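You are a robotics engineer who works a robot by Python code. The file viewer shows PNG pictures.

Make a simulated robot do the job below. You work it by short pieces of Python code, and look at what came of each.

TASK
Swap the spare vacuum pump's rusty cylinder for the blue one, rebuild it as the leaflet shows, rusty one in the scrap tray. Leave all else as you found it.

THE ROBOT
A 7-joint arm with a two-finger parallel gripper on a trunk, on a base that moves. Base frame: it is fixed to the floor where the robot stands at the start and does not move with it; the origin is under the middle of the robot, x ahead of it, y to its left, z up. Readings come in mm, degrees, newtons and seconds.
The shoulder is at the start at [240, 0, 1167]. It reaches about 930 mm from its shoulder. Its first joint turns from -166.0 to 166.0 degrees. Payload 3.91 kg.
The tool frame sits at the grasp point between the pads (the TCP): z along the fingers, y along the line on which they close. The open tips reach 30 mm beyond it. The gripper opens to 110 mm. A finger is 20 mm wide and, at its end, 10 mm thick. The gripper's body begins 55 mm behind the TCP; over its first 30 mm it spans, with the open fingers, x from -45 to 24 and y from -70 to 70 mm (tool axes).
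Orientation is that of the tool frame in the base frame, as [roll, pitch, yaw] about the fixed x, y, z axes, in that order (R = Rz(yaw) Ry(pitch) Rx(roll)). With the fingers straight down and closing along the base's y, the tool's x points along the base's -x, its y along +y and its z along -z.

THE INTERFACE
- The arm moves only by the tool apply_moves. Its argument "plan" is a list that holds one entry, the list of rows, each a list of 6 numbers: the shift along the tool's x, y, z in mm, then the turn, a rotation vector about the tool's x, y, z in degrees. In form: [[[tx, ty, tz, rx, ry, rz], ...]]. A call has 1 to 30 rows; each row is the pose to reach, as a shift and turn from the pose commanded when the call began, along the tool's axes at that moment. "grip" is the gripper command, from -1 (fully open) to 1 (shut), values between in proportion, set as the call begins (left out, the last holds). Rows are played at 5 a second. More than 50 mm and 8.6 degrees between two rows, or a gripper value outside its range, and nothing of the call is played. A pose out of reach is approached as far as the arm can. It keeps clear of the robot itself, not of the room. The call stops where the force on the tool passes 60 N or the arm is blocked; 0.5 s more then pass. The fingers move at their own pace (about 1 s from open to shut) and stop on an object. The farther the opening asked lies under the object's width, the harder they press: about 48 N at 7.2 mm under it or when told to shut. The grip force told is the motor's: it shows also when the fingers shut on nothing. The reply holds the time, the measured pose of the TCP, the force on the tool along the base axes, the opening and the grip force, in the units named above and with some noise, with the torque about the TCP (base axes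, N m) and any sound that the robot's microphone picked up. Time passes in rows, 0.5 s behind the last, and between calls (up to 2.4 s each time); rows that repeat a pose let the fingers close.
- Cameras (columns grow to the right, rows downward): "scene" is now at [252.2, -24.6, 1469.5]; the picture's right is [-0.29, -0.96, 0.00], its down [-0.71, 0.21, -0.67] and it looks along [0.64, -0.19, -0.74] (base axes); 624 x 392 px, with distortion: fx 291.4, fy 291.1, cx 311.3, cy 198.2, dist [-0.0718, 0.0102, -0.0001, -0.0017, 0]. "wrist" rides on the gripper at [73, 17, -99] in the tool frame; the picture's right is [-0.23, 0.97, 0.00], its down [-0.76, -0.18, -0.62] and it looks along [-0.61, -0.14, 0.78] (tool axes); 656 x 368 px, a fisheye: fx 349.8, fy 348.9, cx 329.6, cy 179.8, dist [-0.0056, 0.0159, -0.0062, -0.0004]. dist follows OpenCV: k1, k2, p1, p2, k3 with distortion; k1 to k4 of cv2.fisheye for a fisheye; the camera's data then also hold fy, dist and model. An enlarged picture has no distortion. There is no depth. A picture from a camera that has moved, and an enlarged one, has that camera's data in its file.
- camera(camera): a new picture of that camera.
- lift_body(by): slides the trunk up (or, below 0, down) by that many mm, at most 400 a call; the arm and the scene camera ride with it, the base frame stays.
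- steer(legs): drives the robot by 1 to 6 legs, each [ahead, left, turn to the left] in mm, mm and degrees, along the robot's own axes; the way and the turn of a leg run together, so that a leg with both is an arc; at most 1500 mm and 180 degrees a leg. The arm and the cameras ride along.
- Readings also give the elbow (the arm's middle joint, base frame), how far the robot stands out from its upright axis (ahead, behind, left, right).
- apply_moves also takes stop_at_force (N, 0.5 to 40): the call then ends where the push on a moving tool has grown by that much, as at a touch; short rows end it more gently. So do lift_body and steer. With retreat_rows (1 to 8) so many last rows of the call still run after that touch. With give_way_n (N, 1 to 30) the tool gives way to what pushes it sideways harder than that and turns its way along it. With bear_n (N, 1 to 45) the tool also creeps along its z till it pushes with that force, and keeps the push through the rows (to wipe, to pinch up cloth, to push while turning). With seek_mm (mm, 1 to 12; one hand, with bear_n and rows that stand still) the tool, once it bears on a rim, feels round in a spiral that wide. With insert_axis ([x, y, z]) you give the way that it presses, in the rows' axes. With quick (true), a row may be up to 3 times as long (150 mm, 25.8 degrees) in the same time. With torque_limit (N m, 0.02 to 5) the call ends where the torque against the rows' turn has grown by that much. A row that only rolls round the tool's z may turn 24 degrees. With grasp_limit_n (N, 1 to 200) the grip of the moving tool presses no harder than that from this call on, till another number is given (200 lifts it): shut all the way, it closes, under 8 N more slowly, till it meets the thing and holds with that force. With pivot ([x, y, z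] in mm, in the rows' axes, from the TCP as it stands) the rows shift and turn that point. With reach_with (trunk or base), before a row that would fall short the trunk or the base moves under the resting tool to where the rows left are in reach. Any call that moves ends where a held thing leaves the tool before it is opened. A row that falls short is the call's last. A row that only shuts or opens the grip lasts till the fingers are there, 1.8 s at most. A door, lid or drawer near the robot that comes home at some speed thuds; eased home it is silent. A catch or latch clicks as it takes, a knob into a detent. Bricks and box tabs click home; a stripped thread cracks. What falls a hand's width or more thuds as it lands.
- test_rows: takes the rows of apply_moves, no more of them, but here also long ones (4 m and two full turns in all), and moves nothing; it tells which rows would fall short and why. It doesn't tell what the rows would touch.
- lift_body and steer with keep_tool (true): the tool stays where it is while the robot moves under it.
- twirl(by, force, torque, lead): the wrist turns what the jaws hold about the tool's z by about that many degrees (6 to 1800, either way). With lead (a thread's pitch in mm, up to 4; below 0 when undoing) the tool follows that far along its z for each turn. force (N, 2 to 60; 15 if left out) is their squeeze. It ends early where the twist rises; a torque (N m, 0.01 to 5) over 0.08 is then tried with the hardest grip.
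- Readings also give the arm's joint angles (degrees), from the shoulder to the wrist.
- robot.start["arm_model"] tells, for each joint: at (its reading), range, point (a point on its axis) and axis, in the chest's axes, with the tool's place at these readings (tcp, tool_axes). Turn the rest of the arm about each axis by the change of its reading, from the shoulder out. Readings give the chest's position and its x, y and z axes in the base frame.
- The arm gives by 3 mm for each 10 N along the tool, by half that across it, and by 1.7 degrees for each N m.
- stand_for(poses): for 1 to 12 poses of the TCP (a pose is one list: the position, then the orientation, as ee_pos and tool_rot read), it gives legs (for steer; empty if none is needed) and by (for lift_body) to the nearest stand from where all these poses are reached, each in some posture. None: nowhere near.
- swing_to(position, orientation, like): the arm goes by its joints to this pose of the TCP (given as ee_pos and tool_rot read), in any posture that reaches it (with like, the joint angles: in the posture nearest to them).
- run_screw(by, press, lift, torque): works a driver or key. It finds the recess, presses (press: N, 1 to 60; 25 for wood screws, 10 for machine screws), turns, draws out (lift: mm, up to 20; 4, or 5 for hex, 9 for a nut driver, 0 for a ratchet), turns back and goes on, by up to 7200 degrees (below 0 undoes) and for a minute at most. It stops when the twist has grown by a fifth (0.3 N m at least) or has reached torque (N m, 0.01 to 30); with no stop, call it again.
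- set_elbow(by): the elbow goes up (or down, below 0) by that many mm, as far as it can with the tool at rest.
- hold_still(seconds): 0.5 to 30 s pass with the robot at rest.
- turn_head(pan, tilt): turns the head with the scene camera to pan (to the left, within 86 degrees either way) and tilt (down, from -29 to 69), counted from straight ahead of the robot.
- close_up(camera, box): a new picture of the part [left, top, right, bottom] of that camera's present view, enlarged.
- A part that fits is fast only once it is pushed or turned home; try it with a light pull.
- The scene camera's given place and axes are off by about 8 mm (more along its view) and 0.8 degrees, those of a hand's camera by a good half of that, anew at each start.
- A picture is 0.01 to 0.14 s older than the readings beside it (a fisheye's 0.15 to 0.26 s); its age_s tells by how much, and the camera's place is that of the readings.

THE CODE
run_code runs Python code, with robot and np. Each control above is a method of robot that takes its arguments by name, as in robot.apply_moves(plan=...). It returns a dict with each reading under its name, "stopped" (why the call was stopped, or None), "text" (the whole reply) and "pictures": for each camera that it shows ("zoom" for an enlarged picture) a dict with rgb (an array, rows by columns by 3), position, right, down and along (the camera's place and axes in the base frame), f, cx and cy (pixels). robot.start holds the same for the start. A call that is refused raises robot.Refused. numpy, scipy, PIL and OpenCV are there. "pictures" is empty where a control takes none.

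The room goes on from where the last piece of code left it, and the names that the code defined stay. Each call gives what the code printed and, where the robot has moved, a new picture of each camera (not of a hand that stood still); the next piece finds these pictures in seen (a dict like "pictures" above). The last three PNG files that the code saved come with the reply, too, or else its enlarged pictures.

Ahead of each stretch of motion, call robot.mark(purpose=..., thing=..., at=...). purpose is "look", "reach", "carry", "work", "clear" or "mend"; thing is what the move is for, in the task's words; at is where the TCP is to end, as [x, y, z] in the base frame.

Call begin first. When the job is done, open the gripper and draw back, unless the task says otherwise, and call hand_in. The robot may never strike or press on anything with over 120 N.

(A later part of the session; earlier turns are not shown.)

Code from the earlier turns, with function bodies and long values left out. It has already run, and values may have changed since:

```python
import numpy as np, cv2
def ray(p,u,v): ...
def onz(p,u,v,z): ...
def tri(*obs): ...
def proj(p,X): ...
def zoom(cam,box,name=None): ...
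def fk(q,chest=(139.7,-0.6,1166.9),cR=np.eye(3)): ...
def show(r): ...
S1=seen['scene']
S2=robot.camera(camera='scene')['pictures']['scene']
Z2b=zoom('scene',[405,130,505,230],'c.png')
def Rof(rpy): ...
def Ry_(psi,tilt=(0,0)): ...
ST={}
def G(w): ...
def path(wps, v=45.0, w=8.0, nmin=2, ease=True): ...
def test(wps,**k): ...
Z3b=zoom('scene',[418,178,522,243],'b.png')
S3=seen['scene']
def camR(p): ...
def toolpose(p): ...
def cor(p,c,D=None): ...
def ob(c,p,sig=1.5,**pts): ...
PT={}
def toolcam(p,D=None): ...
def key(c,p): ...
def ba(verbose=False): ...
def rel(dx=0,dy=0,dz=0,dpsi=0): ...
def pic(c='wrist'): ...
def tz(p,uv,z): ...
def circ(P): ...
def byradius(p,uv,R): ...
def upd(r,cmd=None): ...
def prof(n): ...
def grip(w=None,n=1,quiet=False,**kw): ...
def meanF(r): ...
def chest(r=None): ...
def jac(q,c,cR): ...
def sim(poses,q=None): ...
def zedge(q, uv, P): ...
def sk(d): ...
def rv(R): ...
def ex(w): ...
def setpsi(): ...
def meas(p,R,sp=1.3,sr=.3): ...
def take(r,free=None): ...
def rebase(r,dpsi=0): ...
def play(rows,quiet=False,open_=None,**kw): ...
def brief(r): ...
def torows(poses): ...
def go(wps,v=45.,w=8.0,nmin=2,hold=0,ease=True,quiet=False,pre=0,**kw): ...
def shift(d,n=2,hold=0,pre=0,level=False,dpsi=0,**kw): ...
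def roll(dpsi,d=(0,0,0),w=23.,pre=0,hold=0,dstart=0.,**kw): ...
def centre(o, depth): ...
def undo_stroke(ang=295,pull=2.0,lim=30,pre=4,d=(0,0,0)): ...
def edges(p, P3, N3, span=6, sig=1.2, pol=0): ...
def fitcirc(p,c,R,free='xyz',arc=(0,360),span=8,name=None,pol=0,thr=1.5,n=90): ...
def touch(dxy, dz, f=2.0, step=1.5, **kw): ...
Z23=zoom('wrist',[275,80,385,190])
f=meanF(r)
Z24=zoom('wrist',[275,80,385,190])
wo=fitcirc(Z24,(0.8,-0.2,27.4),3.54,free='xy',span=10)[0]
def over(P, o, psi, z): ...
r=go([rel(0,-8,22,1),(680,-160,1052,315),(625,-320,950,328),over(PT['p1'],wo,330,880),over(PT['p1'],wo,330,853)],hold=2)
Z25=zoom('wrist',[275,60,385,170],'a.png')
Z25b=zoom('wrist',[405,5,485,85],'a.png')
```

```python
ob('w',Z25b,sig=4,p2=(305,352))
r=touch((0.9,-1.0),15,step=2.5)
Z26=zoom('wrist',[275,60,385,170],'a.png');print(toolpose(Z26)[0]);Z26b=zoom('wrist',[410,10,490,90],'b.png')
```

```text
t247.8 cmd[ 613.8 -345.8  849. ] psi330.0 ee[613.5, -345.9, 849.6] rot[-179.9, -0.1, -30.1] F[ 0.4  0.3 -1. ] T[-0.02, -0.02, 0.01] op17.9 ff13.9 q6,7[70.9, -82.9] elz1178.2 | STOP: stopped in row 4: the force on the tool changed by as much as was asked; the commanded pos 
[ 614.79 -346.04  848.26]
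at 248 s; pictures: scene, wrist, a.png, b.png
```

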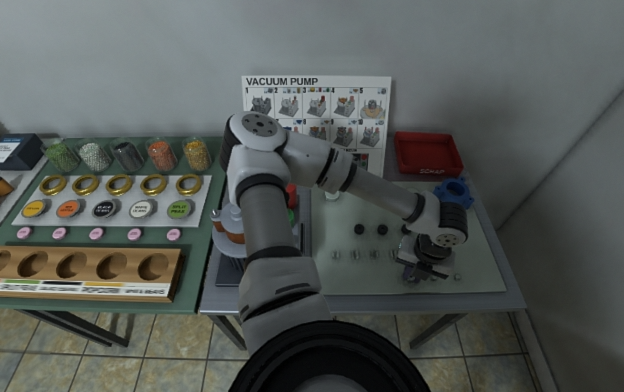

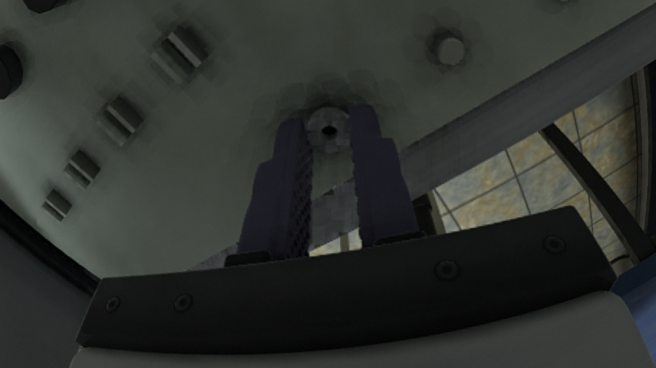

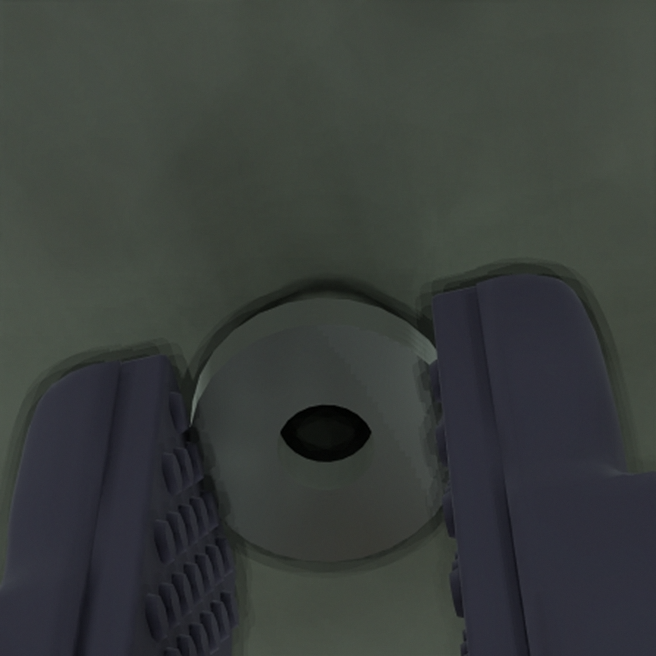

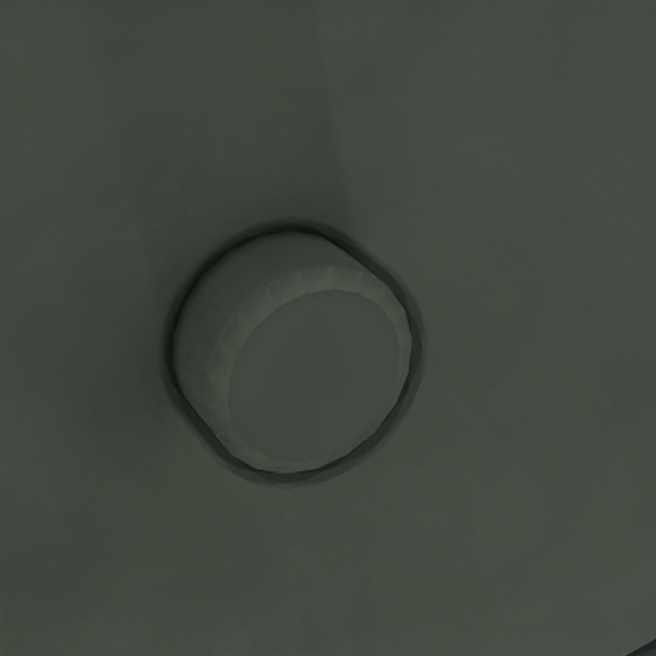

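```python
for z in (30,31,32,33,34,35): 
    P=tz(Z26b,[(318,380)],z)[0];print(z,P,np.linalg.norm(P[:2]-[1.1,-.2]),np.degrees(np.arctan2(*(ST['cR']@(P-[1.1,-.2,z]))[[1,0]])))
print(np.degrees(np.arctan2(*(PT['p3']-PT['p1'])[[1,0]])))
ob('w',Z26b,sig=4,p2=(318,380));ba()
print(fitcirc(Z26,(1.1,-.16,27.4),3.54,free='xy',arc=(-70,70),span=10))
Z26s=zoom('scene',[395,255,445,290],'a.png')
```

```text
30 [25.18 54.66 30.  ] 59.917279286065806 -96.30790658880169
31 [24.8  54.97 31.  ] 60.04161762702339 -96.75691025147192
32 [24.42 55.27 32.  ] 60.169627883430024 -97.20403077550344
33 [24.04 55.57 33.  ] 60.30128667057342 -97.64922587292044
34 [23.66 55.87 34.  ] 60.43657014389873 -98.09245454896329
35 [23.28 56.17 35.  ] 60.575454018319874 -98.53367711144234
-97.12813995984189
cost 21.906795504999973 s [ -7.75  -6.6  -14.11   0.21   0.    -0.75] [2.86 2.5  1.94 0.22 0.23 0.14] w [-0.92 -1.57  0.59 -0.07  0.19  0.09] [0.33 0.43 0.74 0.15 0.1  0.11]
A [694.5    7.75 996.95] [0.43 0.43 0.92]
B [742.58  86.98 996.62] [0.78 0.54 1.12]
C [770.16  -0.98 997.51] [0.57 0.4  0.86]
K [736.65  39.19 995.57] [0.9  0.61 1.3 ]
b1 [ 895.53 -199.57  818.81] [2.07 1.16 2.55]
b2 [ 879.1  -318.3   818.67] [3.58 2.73 4.91]
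b3 [ 869.63 -440.37  811.85] [3.34 3.29 4.48]
p1 [ 614.25 -346.91  813.8 ] [0.71 0.56 1.12]
p2 [ 606.81 -406.12  813.87] [0.71 0.54 1.08]
p3 [ 599.56 -465.45  814.1 ] [0.86 0.73 1.13]
ring [ 674.11 -394.74  816.33] [0.73 0.6  1.08]
(array([ 0.92, -0.13, 27.4 ,  3.54]), 0.009, 88)
at 248 s; pictures: a.png
```

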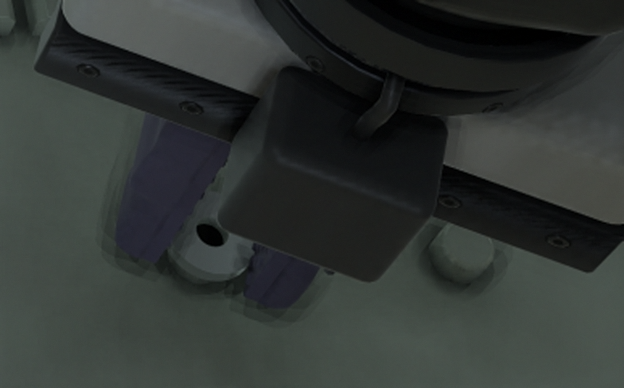

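```python
robot.mark(purpose='clear',thing='near washer',at=[613.8,-345.8,880])
r=play([[0]*6]*3,open_=30)
WAS=[(ST['cp'].copy(),ST['psi'])]
Z27=zoom('wrist',[275,60,385,170]);print(fitcirc(Z27,(0.9,-.1,27.6),10,span=10,name='a.png'),fitcirc(Z27,(1.1,-.16,27.4),3.54,free='xy',arc=(-70,70),span=10))
```

```text
t249.0 cmd[ 613.8 -345.7  849.2] psi330.0 ee[613.6, -345.7, 849.9] rot[-179.9, -0.1, -30.1] F[-0.02 -0.19 -0.04] T[0.0, 0.02, -0.01] op29.8 ff0.1 q6,7[70.9, -82.9] elz1179.1  
(array([ 0.38, -0.32, 29.1 , 10.  ]), 0.056, 48) (array([ 1.37, -0.08, 27.4 ,  3.54]), 0.058, 70)
at 249 s; pictures: scene, wrist, a.png
```

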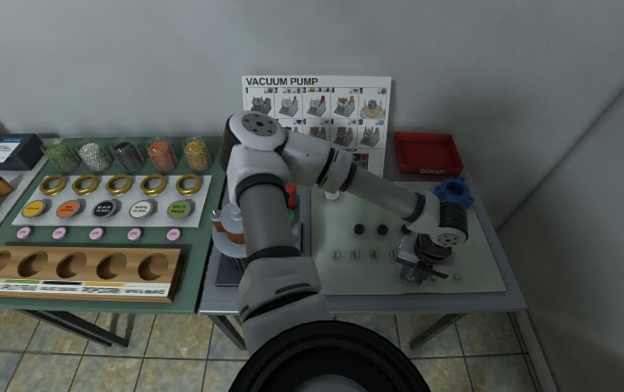

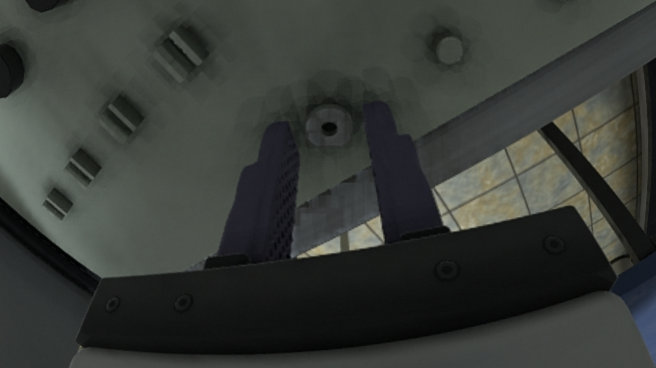

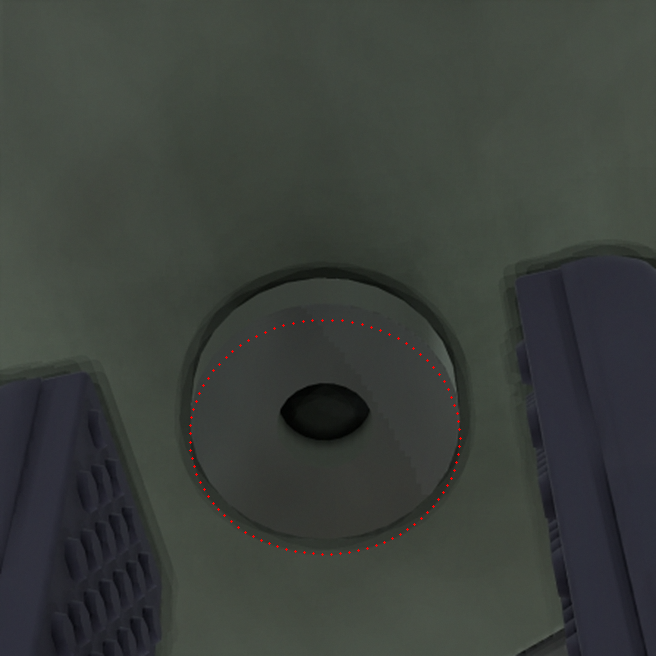

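```python
def topump(P,psi,z,open_=None,rise=35,hold=1,z1=1050):
    c=ST['cp'];p0=ST['psi'];f=lambda a:p0+(psi-p0)*a
    mid=(c[0]+(P[0]-c[0])*.3,min(-200,c[1]+(P[1]-c[1])*.25),990,f(.35))
    return go([rel(0,0,rise),mid,((mid[0]+P[0])/2,-130,z1+8,f(.6)),(P[0],P[1]-25,z1+5,f(.95)),(P[0],P[1],z1-16,psi),(P[0],P[1],z,psi)],open_=open_,hold=hold)
robot.mark(purpose='reach',thing='left washer',at=[742.7,86.9,1007])
r=topump((742.7,86.9),354,1013,hold=0)
r=touch((0,0),10,f=4,step=2)
Z28=zoom('wrist',[275,80,385,190]);print(fitcirc(Z28,(0,0,26.5),10,span=20,name='a.png'))
```

```text
t252.6 cmd[ 742.5   86.9 1013.6] psi354.0 ee[741.8, 86.4, 1014.9] rot[179.9, 0.3, -6.3] F[-1.2 -0.2  0.1] T[-0.01, -0.01, 0.04] op29.8 ff0.1 q6,7[87.4, -29.9] elz1230.9  
t254.2 cmd[ 742.6   86.9 1010.2] psi354.0 ee[743.3, 86.8, 1010.7] rot[179.9, 0.2, -6.3] F[0.2 1.  0. ] T[-0.02, -0.01, -0.03] op29.8 ff0.1 q6,7[87.7, -30.1] elz1224.8 | STOP: stopped in row 5: the force on the tool changed by as much as was asked; the commanded pos 
(array([-0.23,  0.3 , 27.56, 10.  ]), 0.017, 83)
at 254 s; pictures: scene, wrist, a.png
```

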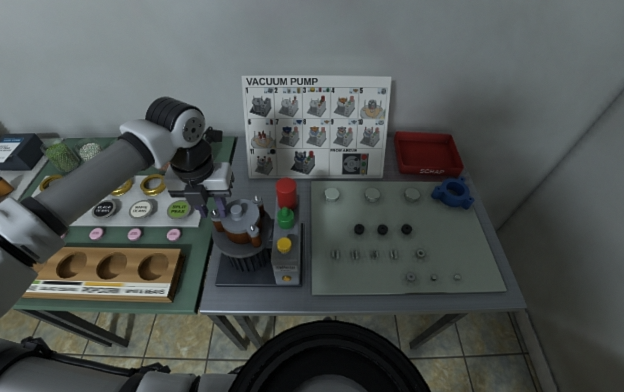

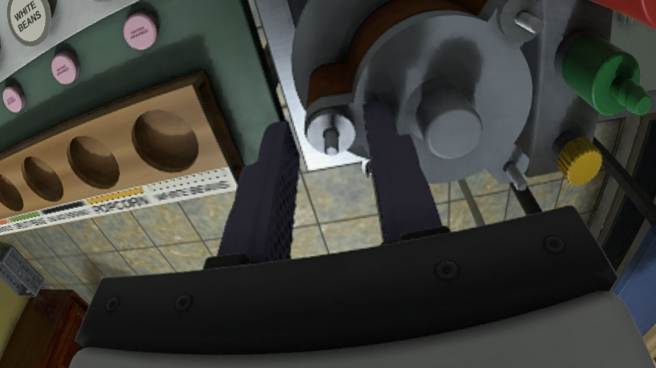

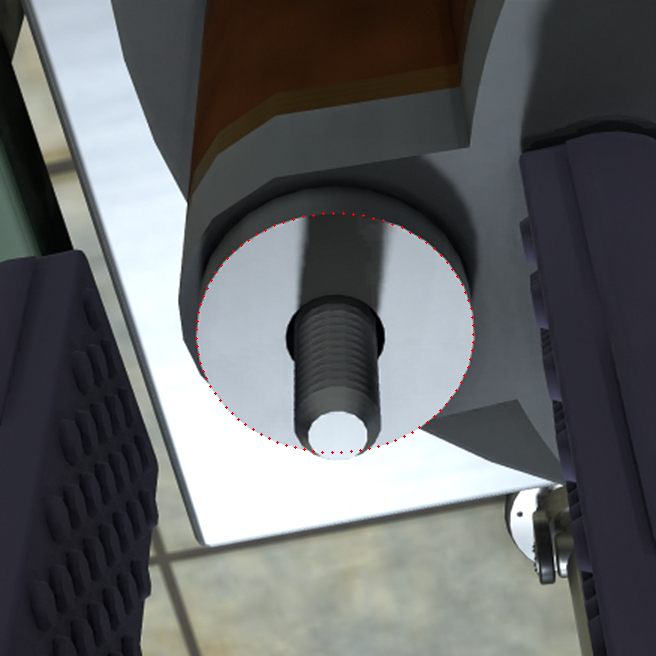

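```python
r=play([[0,0,1.2,0,0,0]]*7,grip=1.0,grasp_limit_n=18)
Z29=zoom('wrist',[275,80,385,190],'a.png')
def studtip(p,c,name=None,span=14): return fitcirc(p,c,2.0,free='xy',span=span,name=name)
print(studtip(Z28,(-.2,.3,15.06)),studtip(Z29,(-.2,.3,14),name='a.png',span=20))
print(fitcirc(Z29,(0,0,26.5),10,arc=(140,220),free='x',span=14),fitcirc(Z29,(0,0,26.5),10,arc=(-40,40),free='x',span=14))
```

```text
t256.1 cmd[ 742.6   87.  1009.2] psi354.0 ee[743.5, 86.7, 1010.5] rot[179.8, 0.2, -5.8] F[-0.03 -0.03  0.13] T[0.0, 0.01, 0.02] op19.0 ff14.3 q6,7[87.6, -30.6] elz1224.8  
(array([-0.34,  0.36, 15.06,  2.  ]), 0.016, 86) (array([ 0.7 ,  0.35, 14.  ,  2.  ]), 0.022, 88)
(array([ 0.82,  0.  , 26.5 , 10.  ]), 0.046, 69) (array([ 0.59,  0.  , 26.5 , 10.  ]), 0.037, 86)
at 256 s; pictures: scene, wrist, a.png
```

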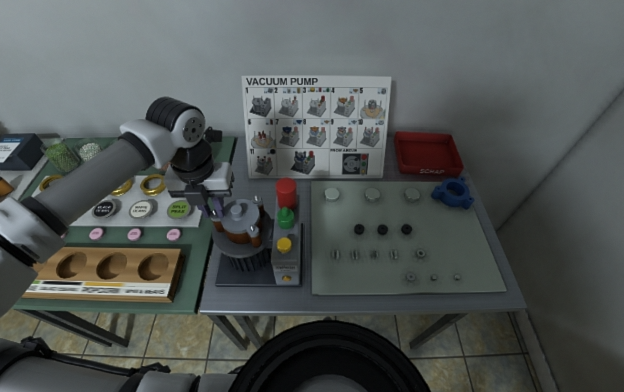

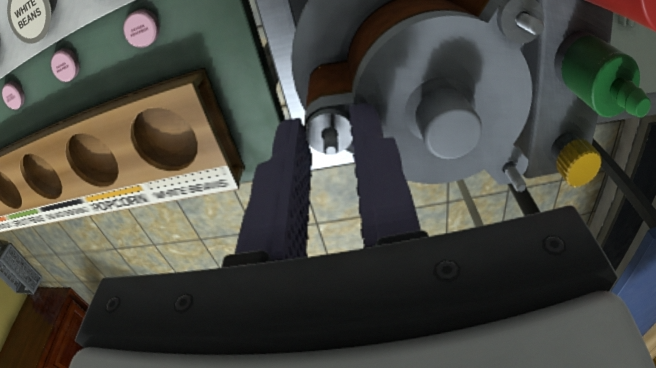

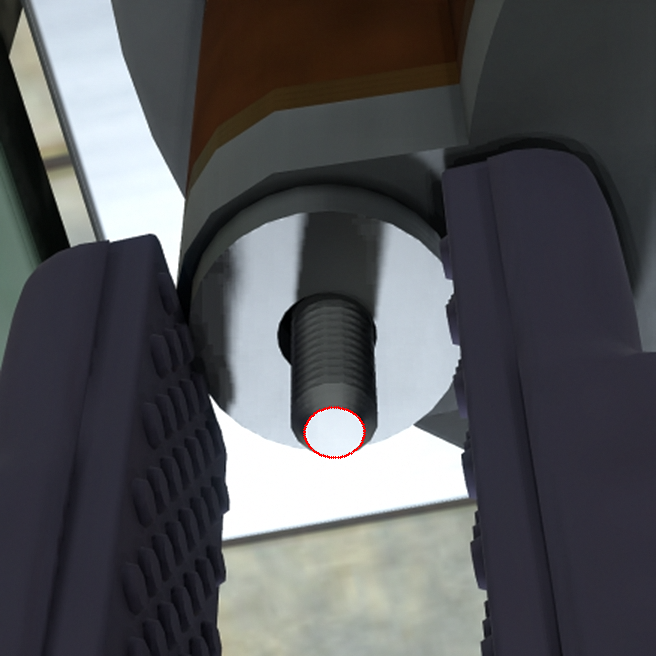

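```python
robot.mark(purpose='carry',thing='left washer',at=[606.8,-406,846])
r=shift((0,0,19),n=4,stop_at_force=6)
Z30=zoom('wrist',[275,80,385,190]);wo=fitcirc(Z30,(0.3,0,27.4),3.54,free='xy',span=10,name='a.png')[0];print(wo)
```

```text
t257.3 cmd[ 742.6   86.9 1028.2] psi354.0 ee[742.6, 85.7, 1028.0] rot[179.9, 0.3, -5.9] F[-0.8 -0.6  0.4] T[0.03, 0.0, -0.01] op19.0 ff14.6 q6,7[88.9, -30.3] elz1234.1  
[ 0.13 -0.22 27.4   3.54]
at 257 s; pictures: scene, wrist, a.png
```

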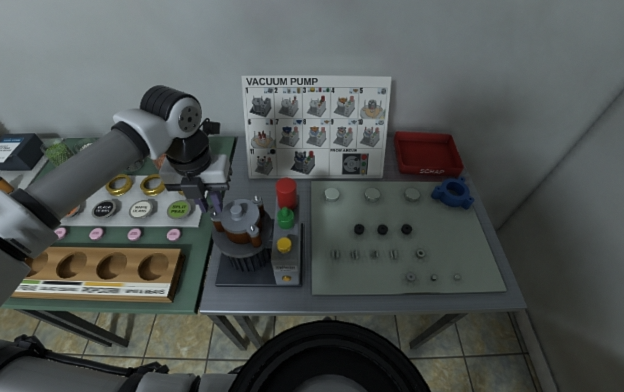

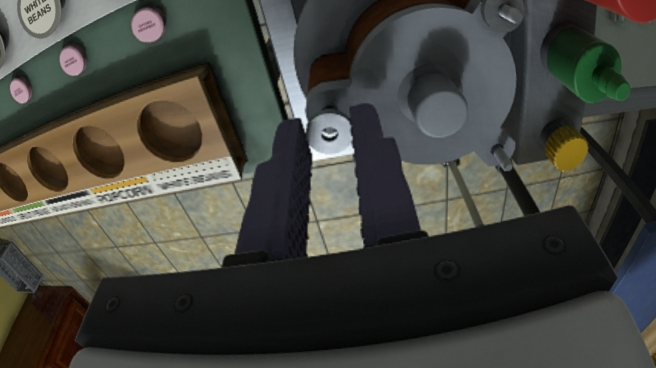

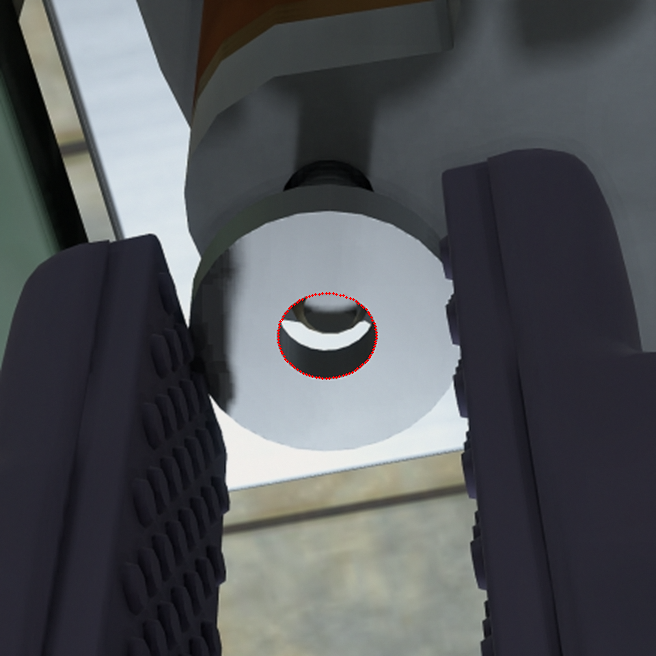

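```python
def tomat(P,o,psi,z,hold=0,z1=1055,**kw):
    c=ST['cp'];p0=ST['psi'];f=lambda a:p0+(psi-p0)*a;T=over(P,o,psi,z)
    return go([(c[0],c[1]-6,z1-6,f(.03)),(c[0]+(T[0]-c[0])*.45,-150,z1,f(.5)),(T[0]+(c[0]-T[0])*.1,T[1]+35,max(z+95,945),f(.9)),(T[0],T[1],z+28,psi),T],hold=hold,**kw)
r=tomat(PT['p2'],wo,325,851)
r=touch((0,0),10,f=4,step=2)
Z31=zoom('wrist',[275,60,385,170],'a.png');print(toolpose(Z31)[0],r['elbow']);Z31s=zoom('scene',[405,255,465,295],'b.png')
```

```text
t260.9 cmd[ 606.9 -406.1  851.1] psi325.0 ee[608.8, -404.5, 850.7] rot[179.8, 0.1, -34.7] F[ 0.3 -0.4  0.6] T[-0.01, -0.02, 0.0] op19.0 ff14.6 q6,7[69.2, -80.3] elz1188.1  
t262.2 cmd[ 607.1 -406.   847.1] psi325.0 ee[607.9, -405.0, 847.2] rot[179.9, 0.1, -34.7] F[ 0.6  0.2 -1.1] T[0.03, 0.01, 0.03] op19.0 ff14.0 q6,7[69.1, -80.5] elz1187.1 | STOP: stopped in row 4: the force on the tool changed by as much as was asked; the commanded pos 
[ 608.   -405.32  846.7 ] [720.2, -88.0, 1187.1]
at 262 s; pictures: scene, wrist, a.png, b.png
```

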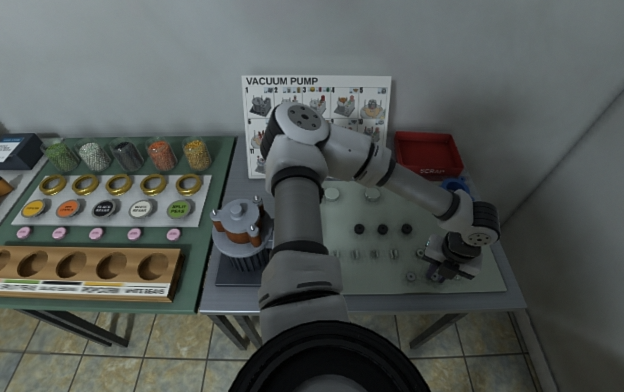

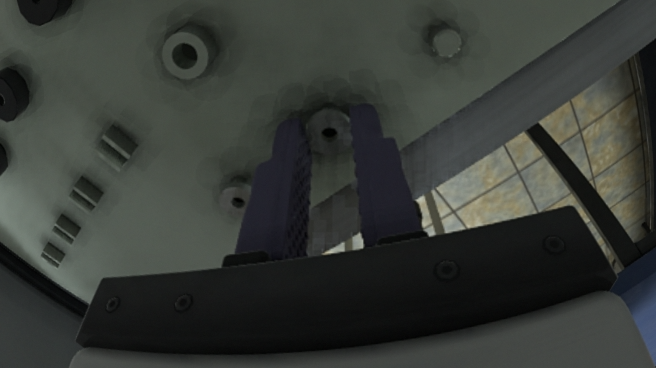

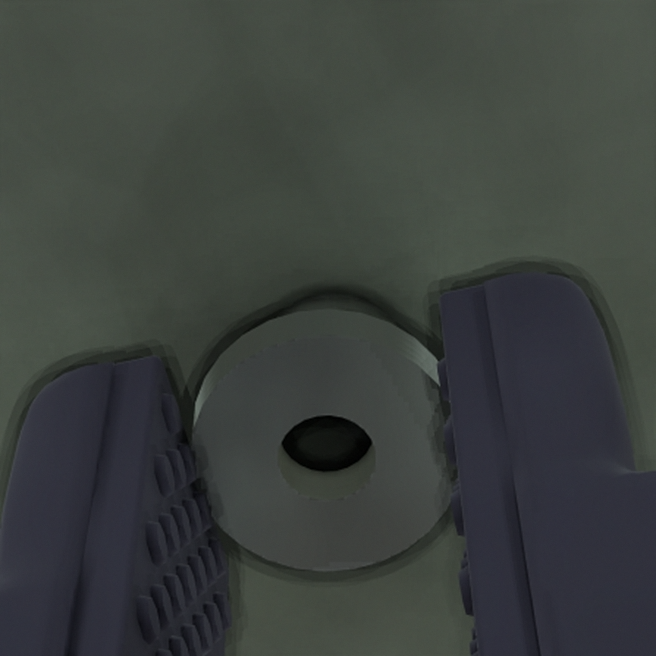

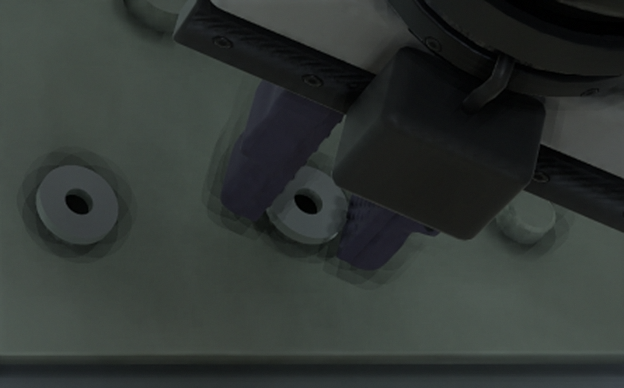

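```python
robot.mark(purpose='clear',thing='left washer',at=[607,-406,880])
r=play([[0,0,.6,0,0,0]]*3,open_=30)
WAS.append((ST['cp'].copy(),ST['psi']));Z32=zoom('wrist',[275,60,385,170],'b.png')
robot.mark(purpose='reach',thing='far washer',at=[770.2,-1,1008])
r=topump((770.2,-1.1),400,1014,hold=0,z1=1055)
r=touch((0,0),10,f=4,step=2)
Z33=zoom('wrist',[275,80,385,190]);print(fitcirc(Z33,(0,0,27.3),10,span=20,name='a.png'))
```

```text
t263.2 cmd[ 607.2 -406.   846.9] psi325.0 ee[608.1, -405.1, 847.6] rot[179.9, 0.1, -34.7] F[-0.14  0.09 -0.13] T[0.0, -0.01, -0.01] op30.1 ff0.0 q6,7[69.2, -80.6] elz1183.1  
t266.9 cmd[ 770.3   -1.1 1014.4] psi400.0 ee[770.9, -1.4, 1015.6] rot[-179.7, 0.0, 39.9] F[-0.1 -0.1  0.8] T[-0.01, -0.02, -0.01] op30.1 ff0.0 q6,7[83.9, -87.9] elz1253.6  
t268.6 cmd[ 770.4   -1.2 1009.1] psi400.0 ee[771.6, -3.0, 1009.2] rot[-179.7, 0.0, 39.8] F[-0.6  0.1  0.2] T[-0.01, 0.02, -0.01] op30.1 ff0.1 q6,7[83.4, -88.1] elz1251.4 | STOP: stopped in row 5: the force on the tool changed by as much as was asked; the commanded pos 
(array([-0.54, -0.26, 27.35, 10.  ]), 0.02, 79)
at 269 s; pictures: scene, wrist, b.png, a.png
```

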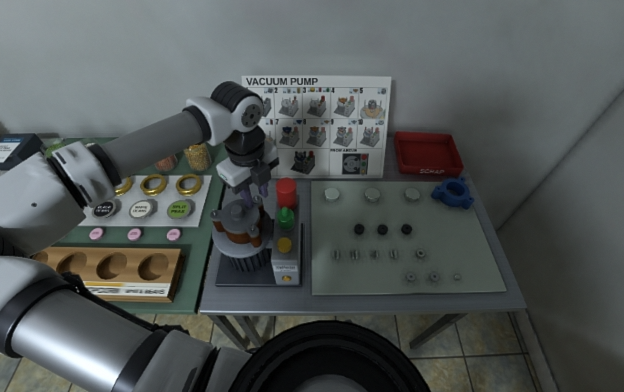

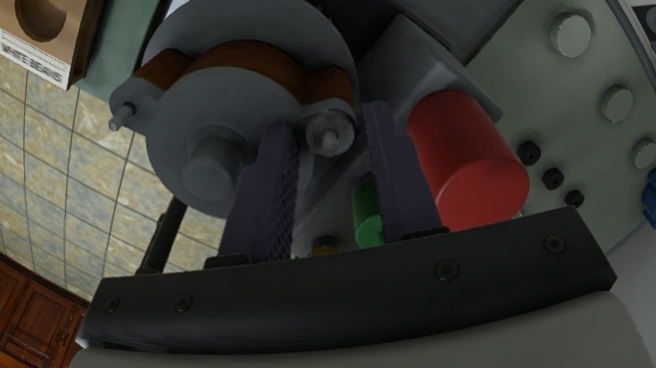

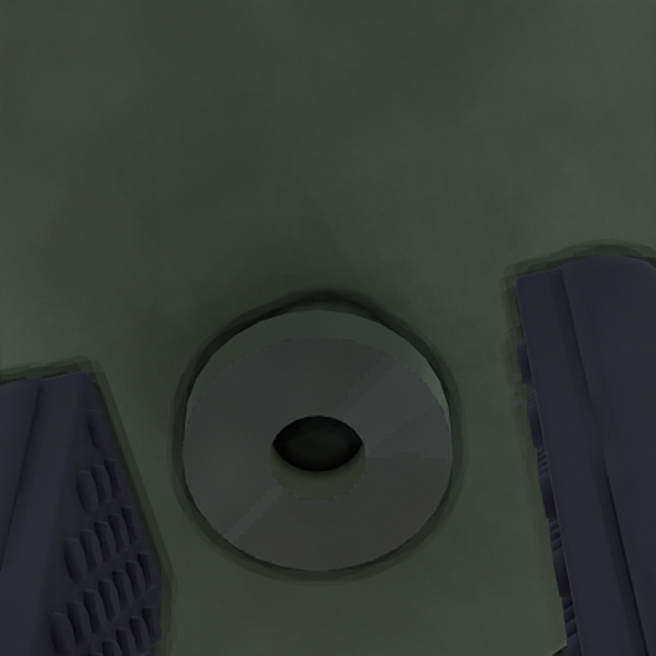

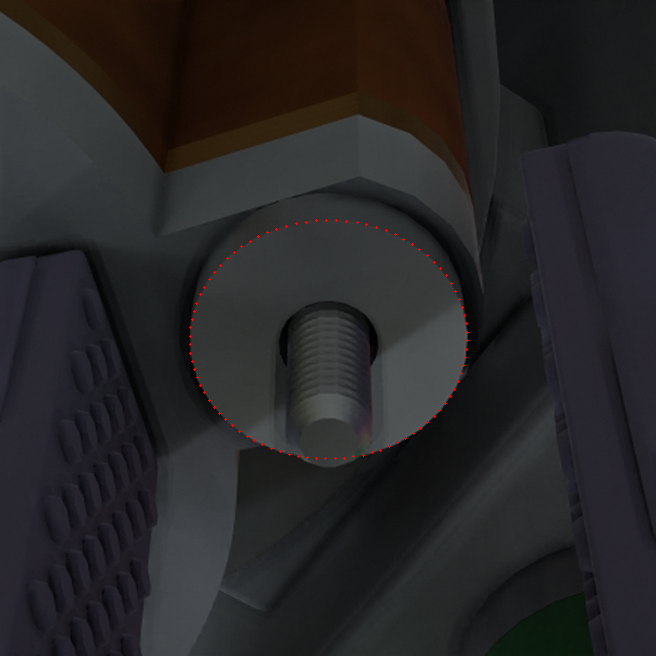

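```python
robot.mark(purpose='carry',thing='far washer',at=[599.6,-465.5,846])
r=play([[0,0,0,0,0,0]]*6,grip=1.0,grasp_limit_n=18)
r=shift((0,0,19),n=4,stop_at_force=6)
Z34=zoom('wrist',[275,80,385,190]);wo=fitcirc(Z34,(0,0,27.4),3.54,free='xy',span=12,name='a.png')[0];print(wo)
```

```text
t271.1 cmd[ 770.5   -1.2 1009.9] psi400.0 ee[770.9, -1.4, 1010.7] rot[-179.8, 0.0, 39.8] F[ 0.04 -0.08 -0.12] T[0.04, 0.0, -0.01] op17.7 ff14.2 q6,7[83.4, -88.0] elz1251.6  
t272.5 cmd[ 770.5   -1.2 1029.1] psi400.0 ee[771.2, -1.6, 1030.6] rot[-179.7, 0.0, 39.9] F[ 0.1  0.3 -0.2] T[0.03, -0.01, 0.0] op17.7 ff14.1 q6,7[84.7, -87.6] elz1261.8  
[ 0.99  0.14 27.4   3.54]
at 272 s; pictures: scene, wrist, a.png
```

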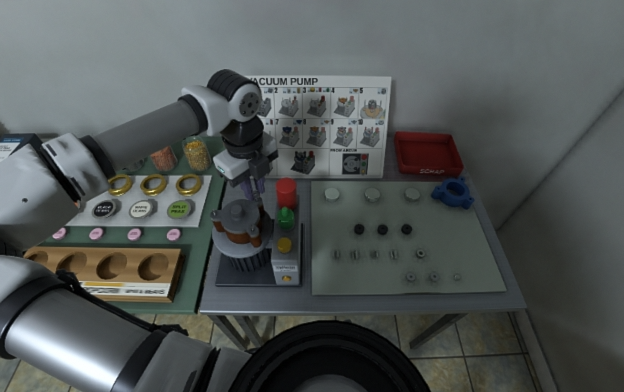

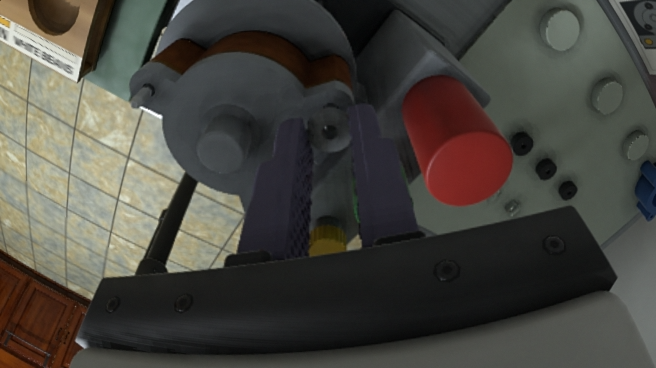

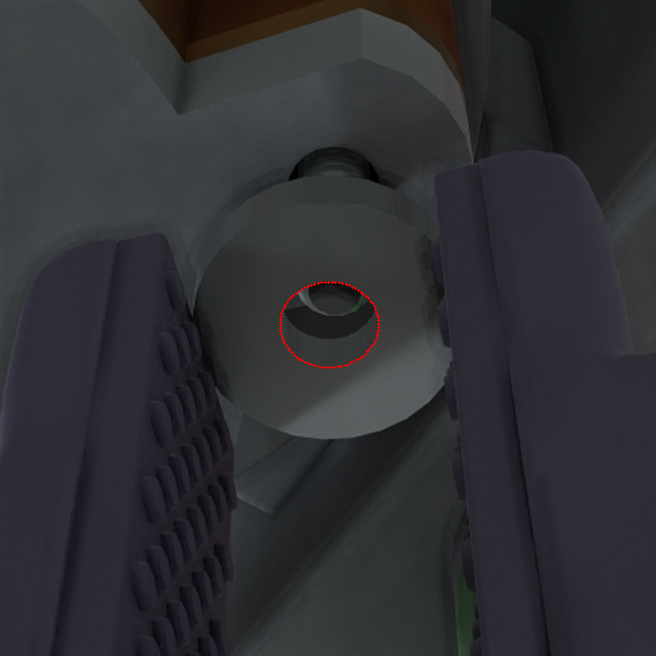

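```python
Z35=zoom('wrist',[520,0,656,170],'b.png')
r=tomat(PT['p3'],wo,325,852,z1=1060)
r=touch((0,0),10,f=4,step=2)
Z36=zoom('wrist',[275,60,385,170],'a.png');print(toolpose(Z36)[0],r['elbow'])
Z36s=zoom('scene',[205,190,285,250],'c.png')
```

```text
t276.3 cmd[ 598.6 -464.9  852.2] psi325.0 ee[596.6, -466.2, 852.8] rot[179.8, 0.2, -34.8] F[ 0.1 -0.3  1.2] T[-0.02, -0.01, -0.03] op17.7 ff14.5 q6,7[71.4, -80.9] elz1172.0  
t277.8 cmd[ 598.5 -465.   848.7] psi325.0 ee[597.5, -465.6, 849.2] rot[179.8, 0.2, -34.8] F[-0.6  0.2  0.8] T[0.02, -0.01, 0.02] op17.7 ff14.2 q6,7[71.2, -80.7] elz1171.8 | STOP: stopped in row 5: the force on the tool changed by as much as was asked; the commanded pos 
[ 598.29 -465.71  848.37] [713.2, -140.5, 1171.8]
at 278 s; pictures: scene, wrist, b.png, a.png, c.png
```

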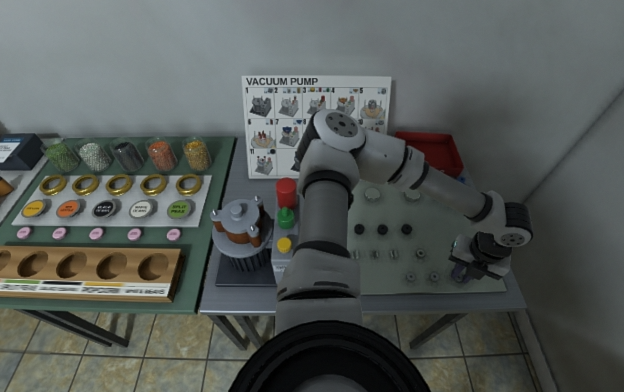

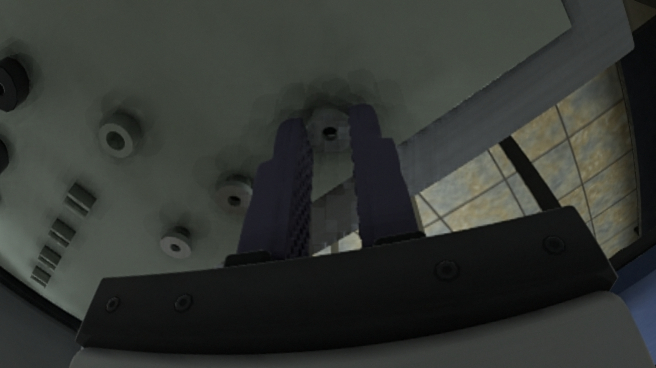

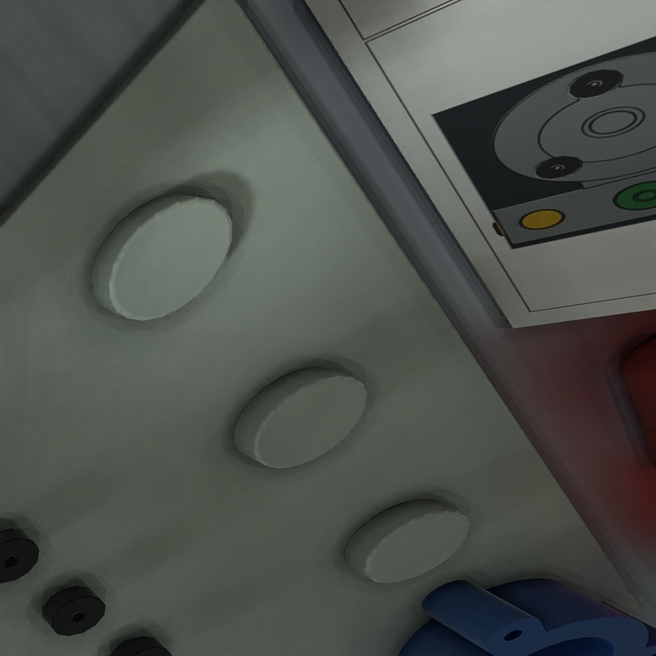

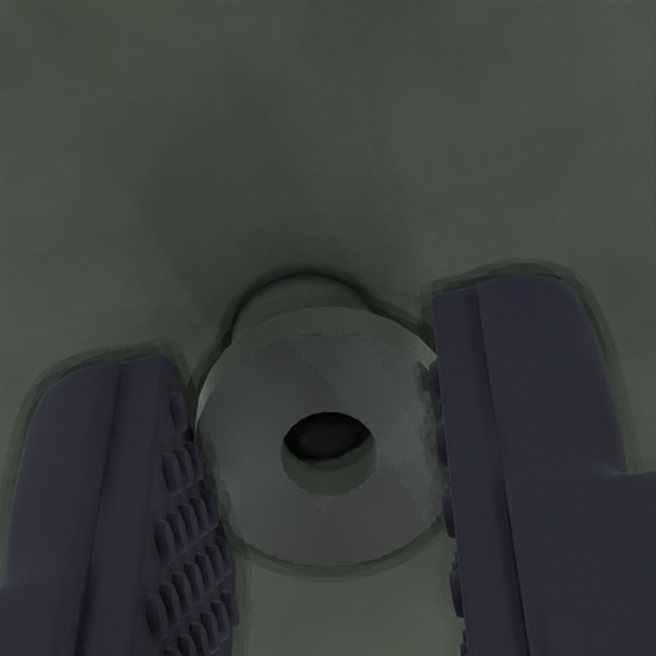

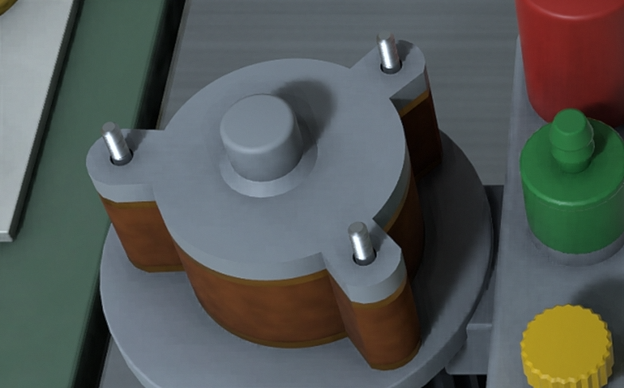

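```python
print(fitcirc(Z36,(2.5,-1.7,42),6.0,free='xy',arc=(-50,50),span=12,name='a.png',thr=.8),fitcirc(Z36,(.5,0,27.4),3.54,free='xy',span=12,thr=.8))
print(fitcirc(Z31,(0,0,41),6.0,free='xy',arc=(-30,30),span=12,name='b.png',thr=.8))
ob('w',Z35,sig=2,b1=(170,258),b2=(311,422),b3=(416,546));ba()
```

```text
(array([ 1.7 , -1.38, 42.  ,  6.  ]), 0.02, 89) (array([ 0.3 , -0.05, 27.4 ,  3.54]), 0.02, 90)
(array([-0.67, -1.13, 41.  ,  6.  ]), 0.072, 80)
cost 24.790180203940213 s [ -7.64  -5.9  -14.59   0.27   0.    -0.74] [2.82 2.42 1.92 0.21 0.23 0.14] w [-0.71 -1.49  0.46 -0.04  0.13  0.06] [0.3  0.41 0.72 0.14 0.08 0.1 ]
A [694.46   7.75 996.84] [0.42 0.42 0.91]
B [742.71  87.08 996.39] [0.78 0.53 1.11]
C [770.24  -1.   997.46] [0.57 0.38 0.85]
K [736.72  39.23 995.39] [0.9 0.6 1.3]
b1 [ 895.64 -199.65  818.24] [1.12 1.08 1.82]
b2 [ 880.67 -319.8   817.65] [1.36 1.77 2.26]
b3 [ 866.3  -437.62  817.57] [1.53 2.14 2.31]
p1 [ 614.18 -347.04  813.62] [0.69 0.55 1.11]
p2 [ 606.73 -406.26  813.68] [0.69 0.53 1.08]
p3 [ 599.48 -465.63  813.87] [0.85 0.72 1.13]
ring [ 674.06 -394.91  816.18] [0.71 0.59 1.07]
at 278 s; pictures: a.png, b.png
```

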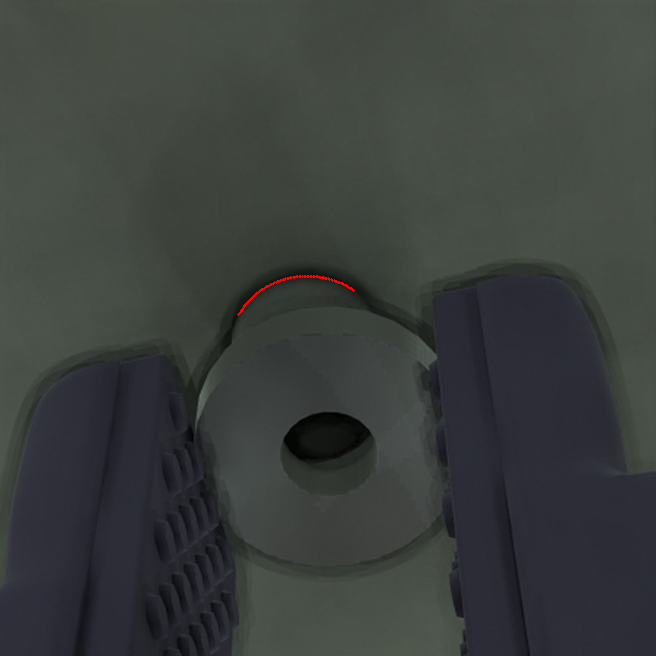

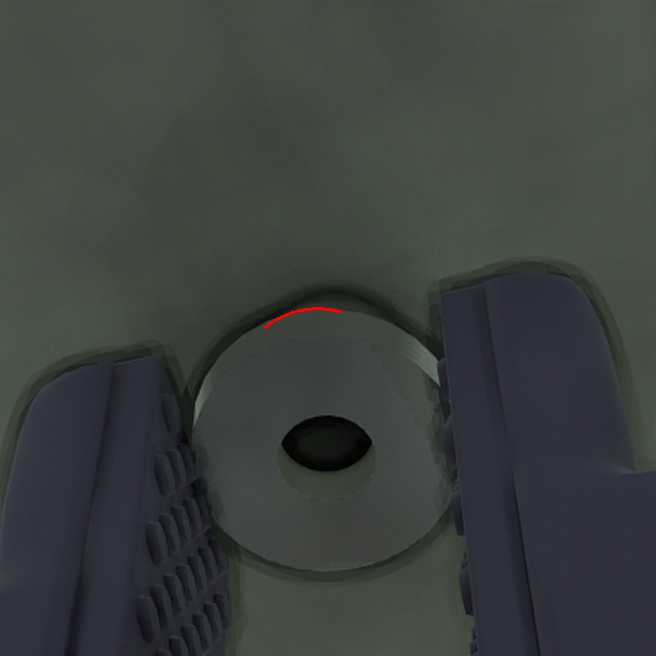

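```python
robot.mark(purpose='clear',thing='far washer',at=[598.5,-465,880])
r=play([[0,0,.8,0,0,0]]*3,open_=32)
WAS.append((ST['cp'].copy(),ST['psi']));Z37=zoom('wrist',[275,60,385,170],'a.png')
q=cor(S3,'s')
for nm,uv,z in [('leafBL',(252,176),802),('leafBR',(395,186),802),('matBL',(319,183),805),('matFL',(306,309),805),('matFR',(516,324),805)]: print(nm,onz(q,*uv,z))
print(tri((cor(S2,'s'),414,77),(cor(S1,'s'),348,76)),tri((cor(S2,'s'),251,67),(cor(S1,'s'),216,83)))
print('leafBR',tri((cor(Z35,'w'),513,327),(cor(Z2b,'s'),77,218)))
q=cor(Z2b,'s')
for nm,uv,z in [('trayBL',(152,27),840),('trayBR',(393,53),840),('trayFR',(431,205),840),('trayFL',(160,175),840),('footFL',(155,207),802),('footFR',(411,232),802)]: print(nm,onz(q,*uv,z))
q=cor(Z3b,'s')
for z in (840,845,850): 
    H=np.array([onz(q,u,v,z) for u,v in [(211,160),(373,110),(414,244)]]);print(z,H,[np.linalg.norm(H[i]-H[i-1]) for i in range(3)])
print(tri((cor(Z3b,'s'),211,160),(cor(Z35,'w'),514,635)))
print([np.linalg.norm((PT[a]-PT[b])[:2]) for a,b in ('AB','BC','CA')])
```

```text
t278.9 cmd[ 598.6 -465.1  848.7] psi325.0 ee[599.8, -464.9, 849.8] rot[179.8, 0.2, -34.8] F[ 0.14 -0.18  0.34] T[0.02, -0.02, 0.0] op31.9 ff0.1 q6,7[71.2, -80.5] elz1170.3  
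leafBL [999.72  49.23 802.  ]
leafBR [ 953.09 -375.09  802.  ]
matBL [ 966.31 -150.53  805.  ]
matFL [ 607.55 -106.6   805.  ]
matFR [ 553.04 -581.41  805.  ]
(array([1111.33, -395.3 , 1056.07]), [0.8, 0.8]) (array([1126.44,   22.45, 1077.57]), [2.2, 2.2])
leafBR (array([ 951.23, -376.48,  801.02]), [1.1, 1.1])
trayBL [1124.82 -465.3   840.  ]
trayBR [1089.87 -659.22  840.  ]
trayFR [ 929.29 -628.92  840.  ]
trayFL [ 962.45 -432.93  840.  ]
footFL [ 961.35 -440.51  802.  ]
footFR [ 932.59 -634.16  802.  ]
840 [[ 857.25 -511.14  840.  ]
 [ 884.68 -599.71  840.  ]
 [ 808.96 -590.18  840.  ]] [np.float64(92.62350985466159), np.float64(92.71884739731505), np.float64(76.32309905874635)]
845 [[ 853.95 -507.99  845.  ]
 [ 881.17 -595.86  845.  ]
 [ 806.04 -586.41  845.  ]] [np.float64(91.89685828078079), np.float64(91.99144787968291), np.float64(75.72432775174744)]
850 [[ 850.65 -504.83  850.  ]
 [ 877.66 -592.01  850.  ]
 [ 803.12 -582.63  850.  ]] [np.float64(91.17020670689978), np.float64(91.26404836205073), np.float64(75.12555644474853)]
(array([ 856.85, -510.51,  841.84]), [0.7, 0.7])
[np.float64(92.84789710730202), np.float64(92.28342775869066), np.float64(76.28091960083168)]
at 279 s; pictures: scene, wrist, a.png
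```

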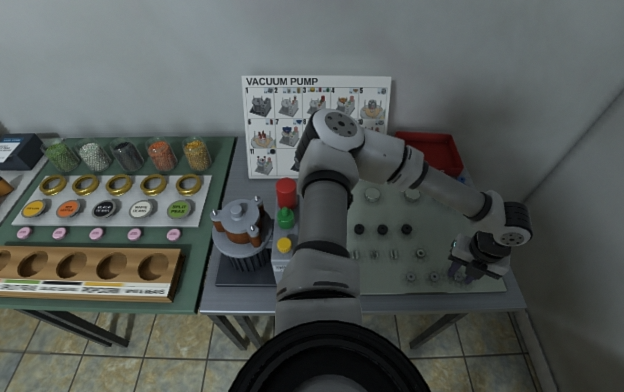

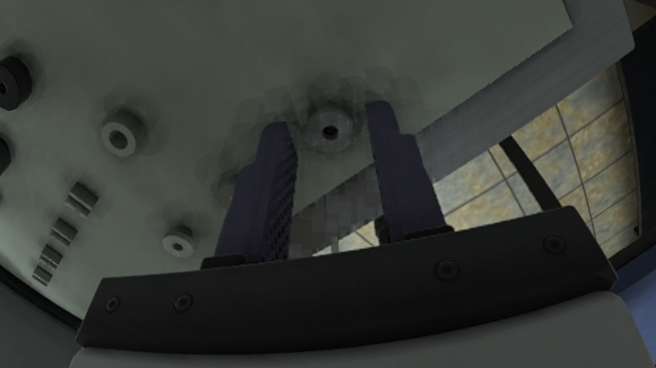

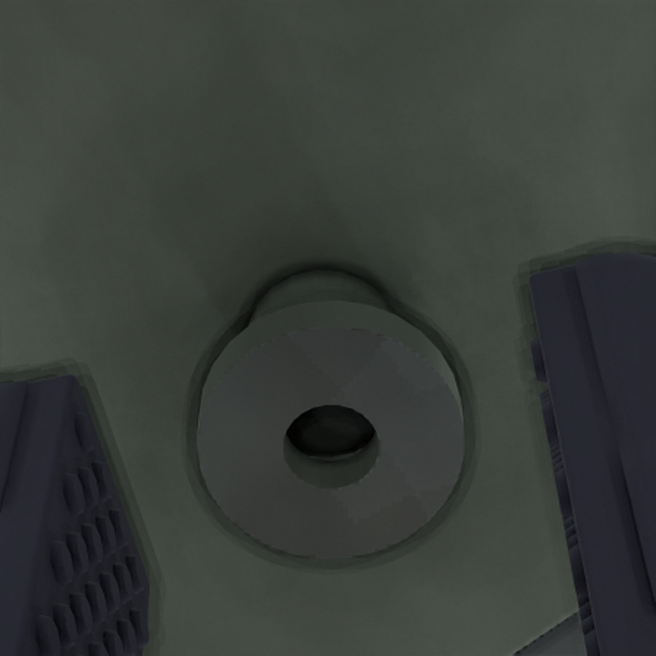

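```python
robot.mark(purpose='reach',thing='cover',at=[736.7,39.2,1012])
r=topump((736.7,39.2),263.5,1012.5,hold=2,open_=36,z1=1052)
W38=pic();Z38=zoom('wrist',[265,80,395,210],'a.png');print(toolpose(Z38)[0])
Z38a=zoom('wrist',[380,20,500,140],'b.png');Z38c=zoom('wrist',[170,30,290,150],'c.png')
```

```text
t282.8 cmd[ 736.7   39.  1013.3] psi263.5 ee[736.2, 37.5, 1014.9] rot[179.9, 0.1, -96.4] F[ 0.06 -0.03 -0.02] T[0.01, 0.03, 0.01] op35.9 ff0.2 q6,7[94.6, 50.9] elz1188.2  
[ 736.62   38.08 1014.99]
at 283 s; pictures: scene, wrist, a.png, b.png, c.png
```

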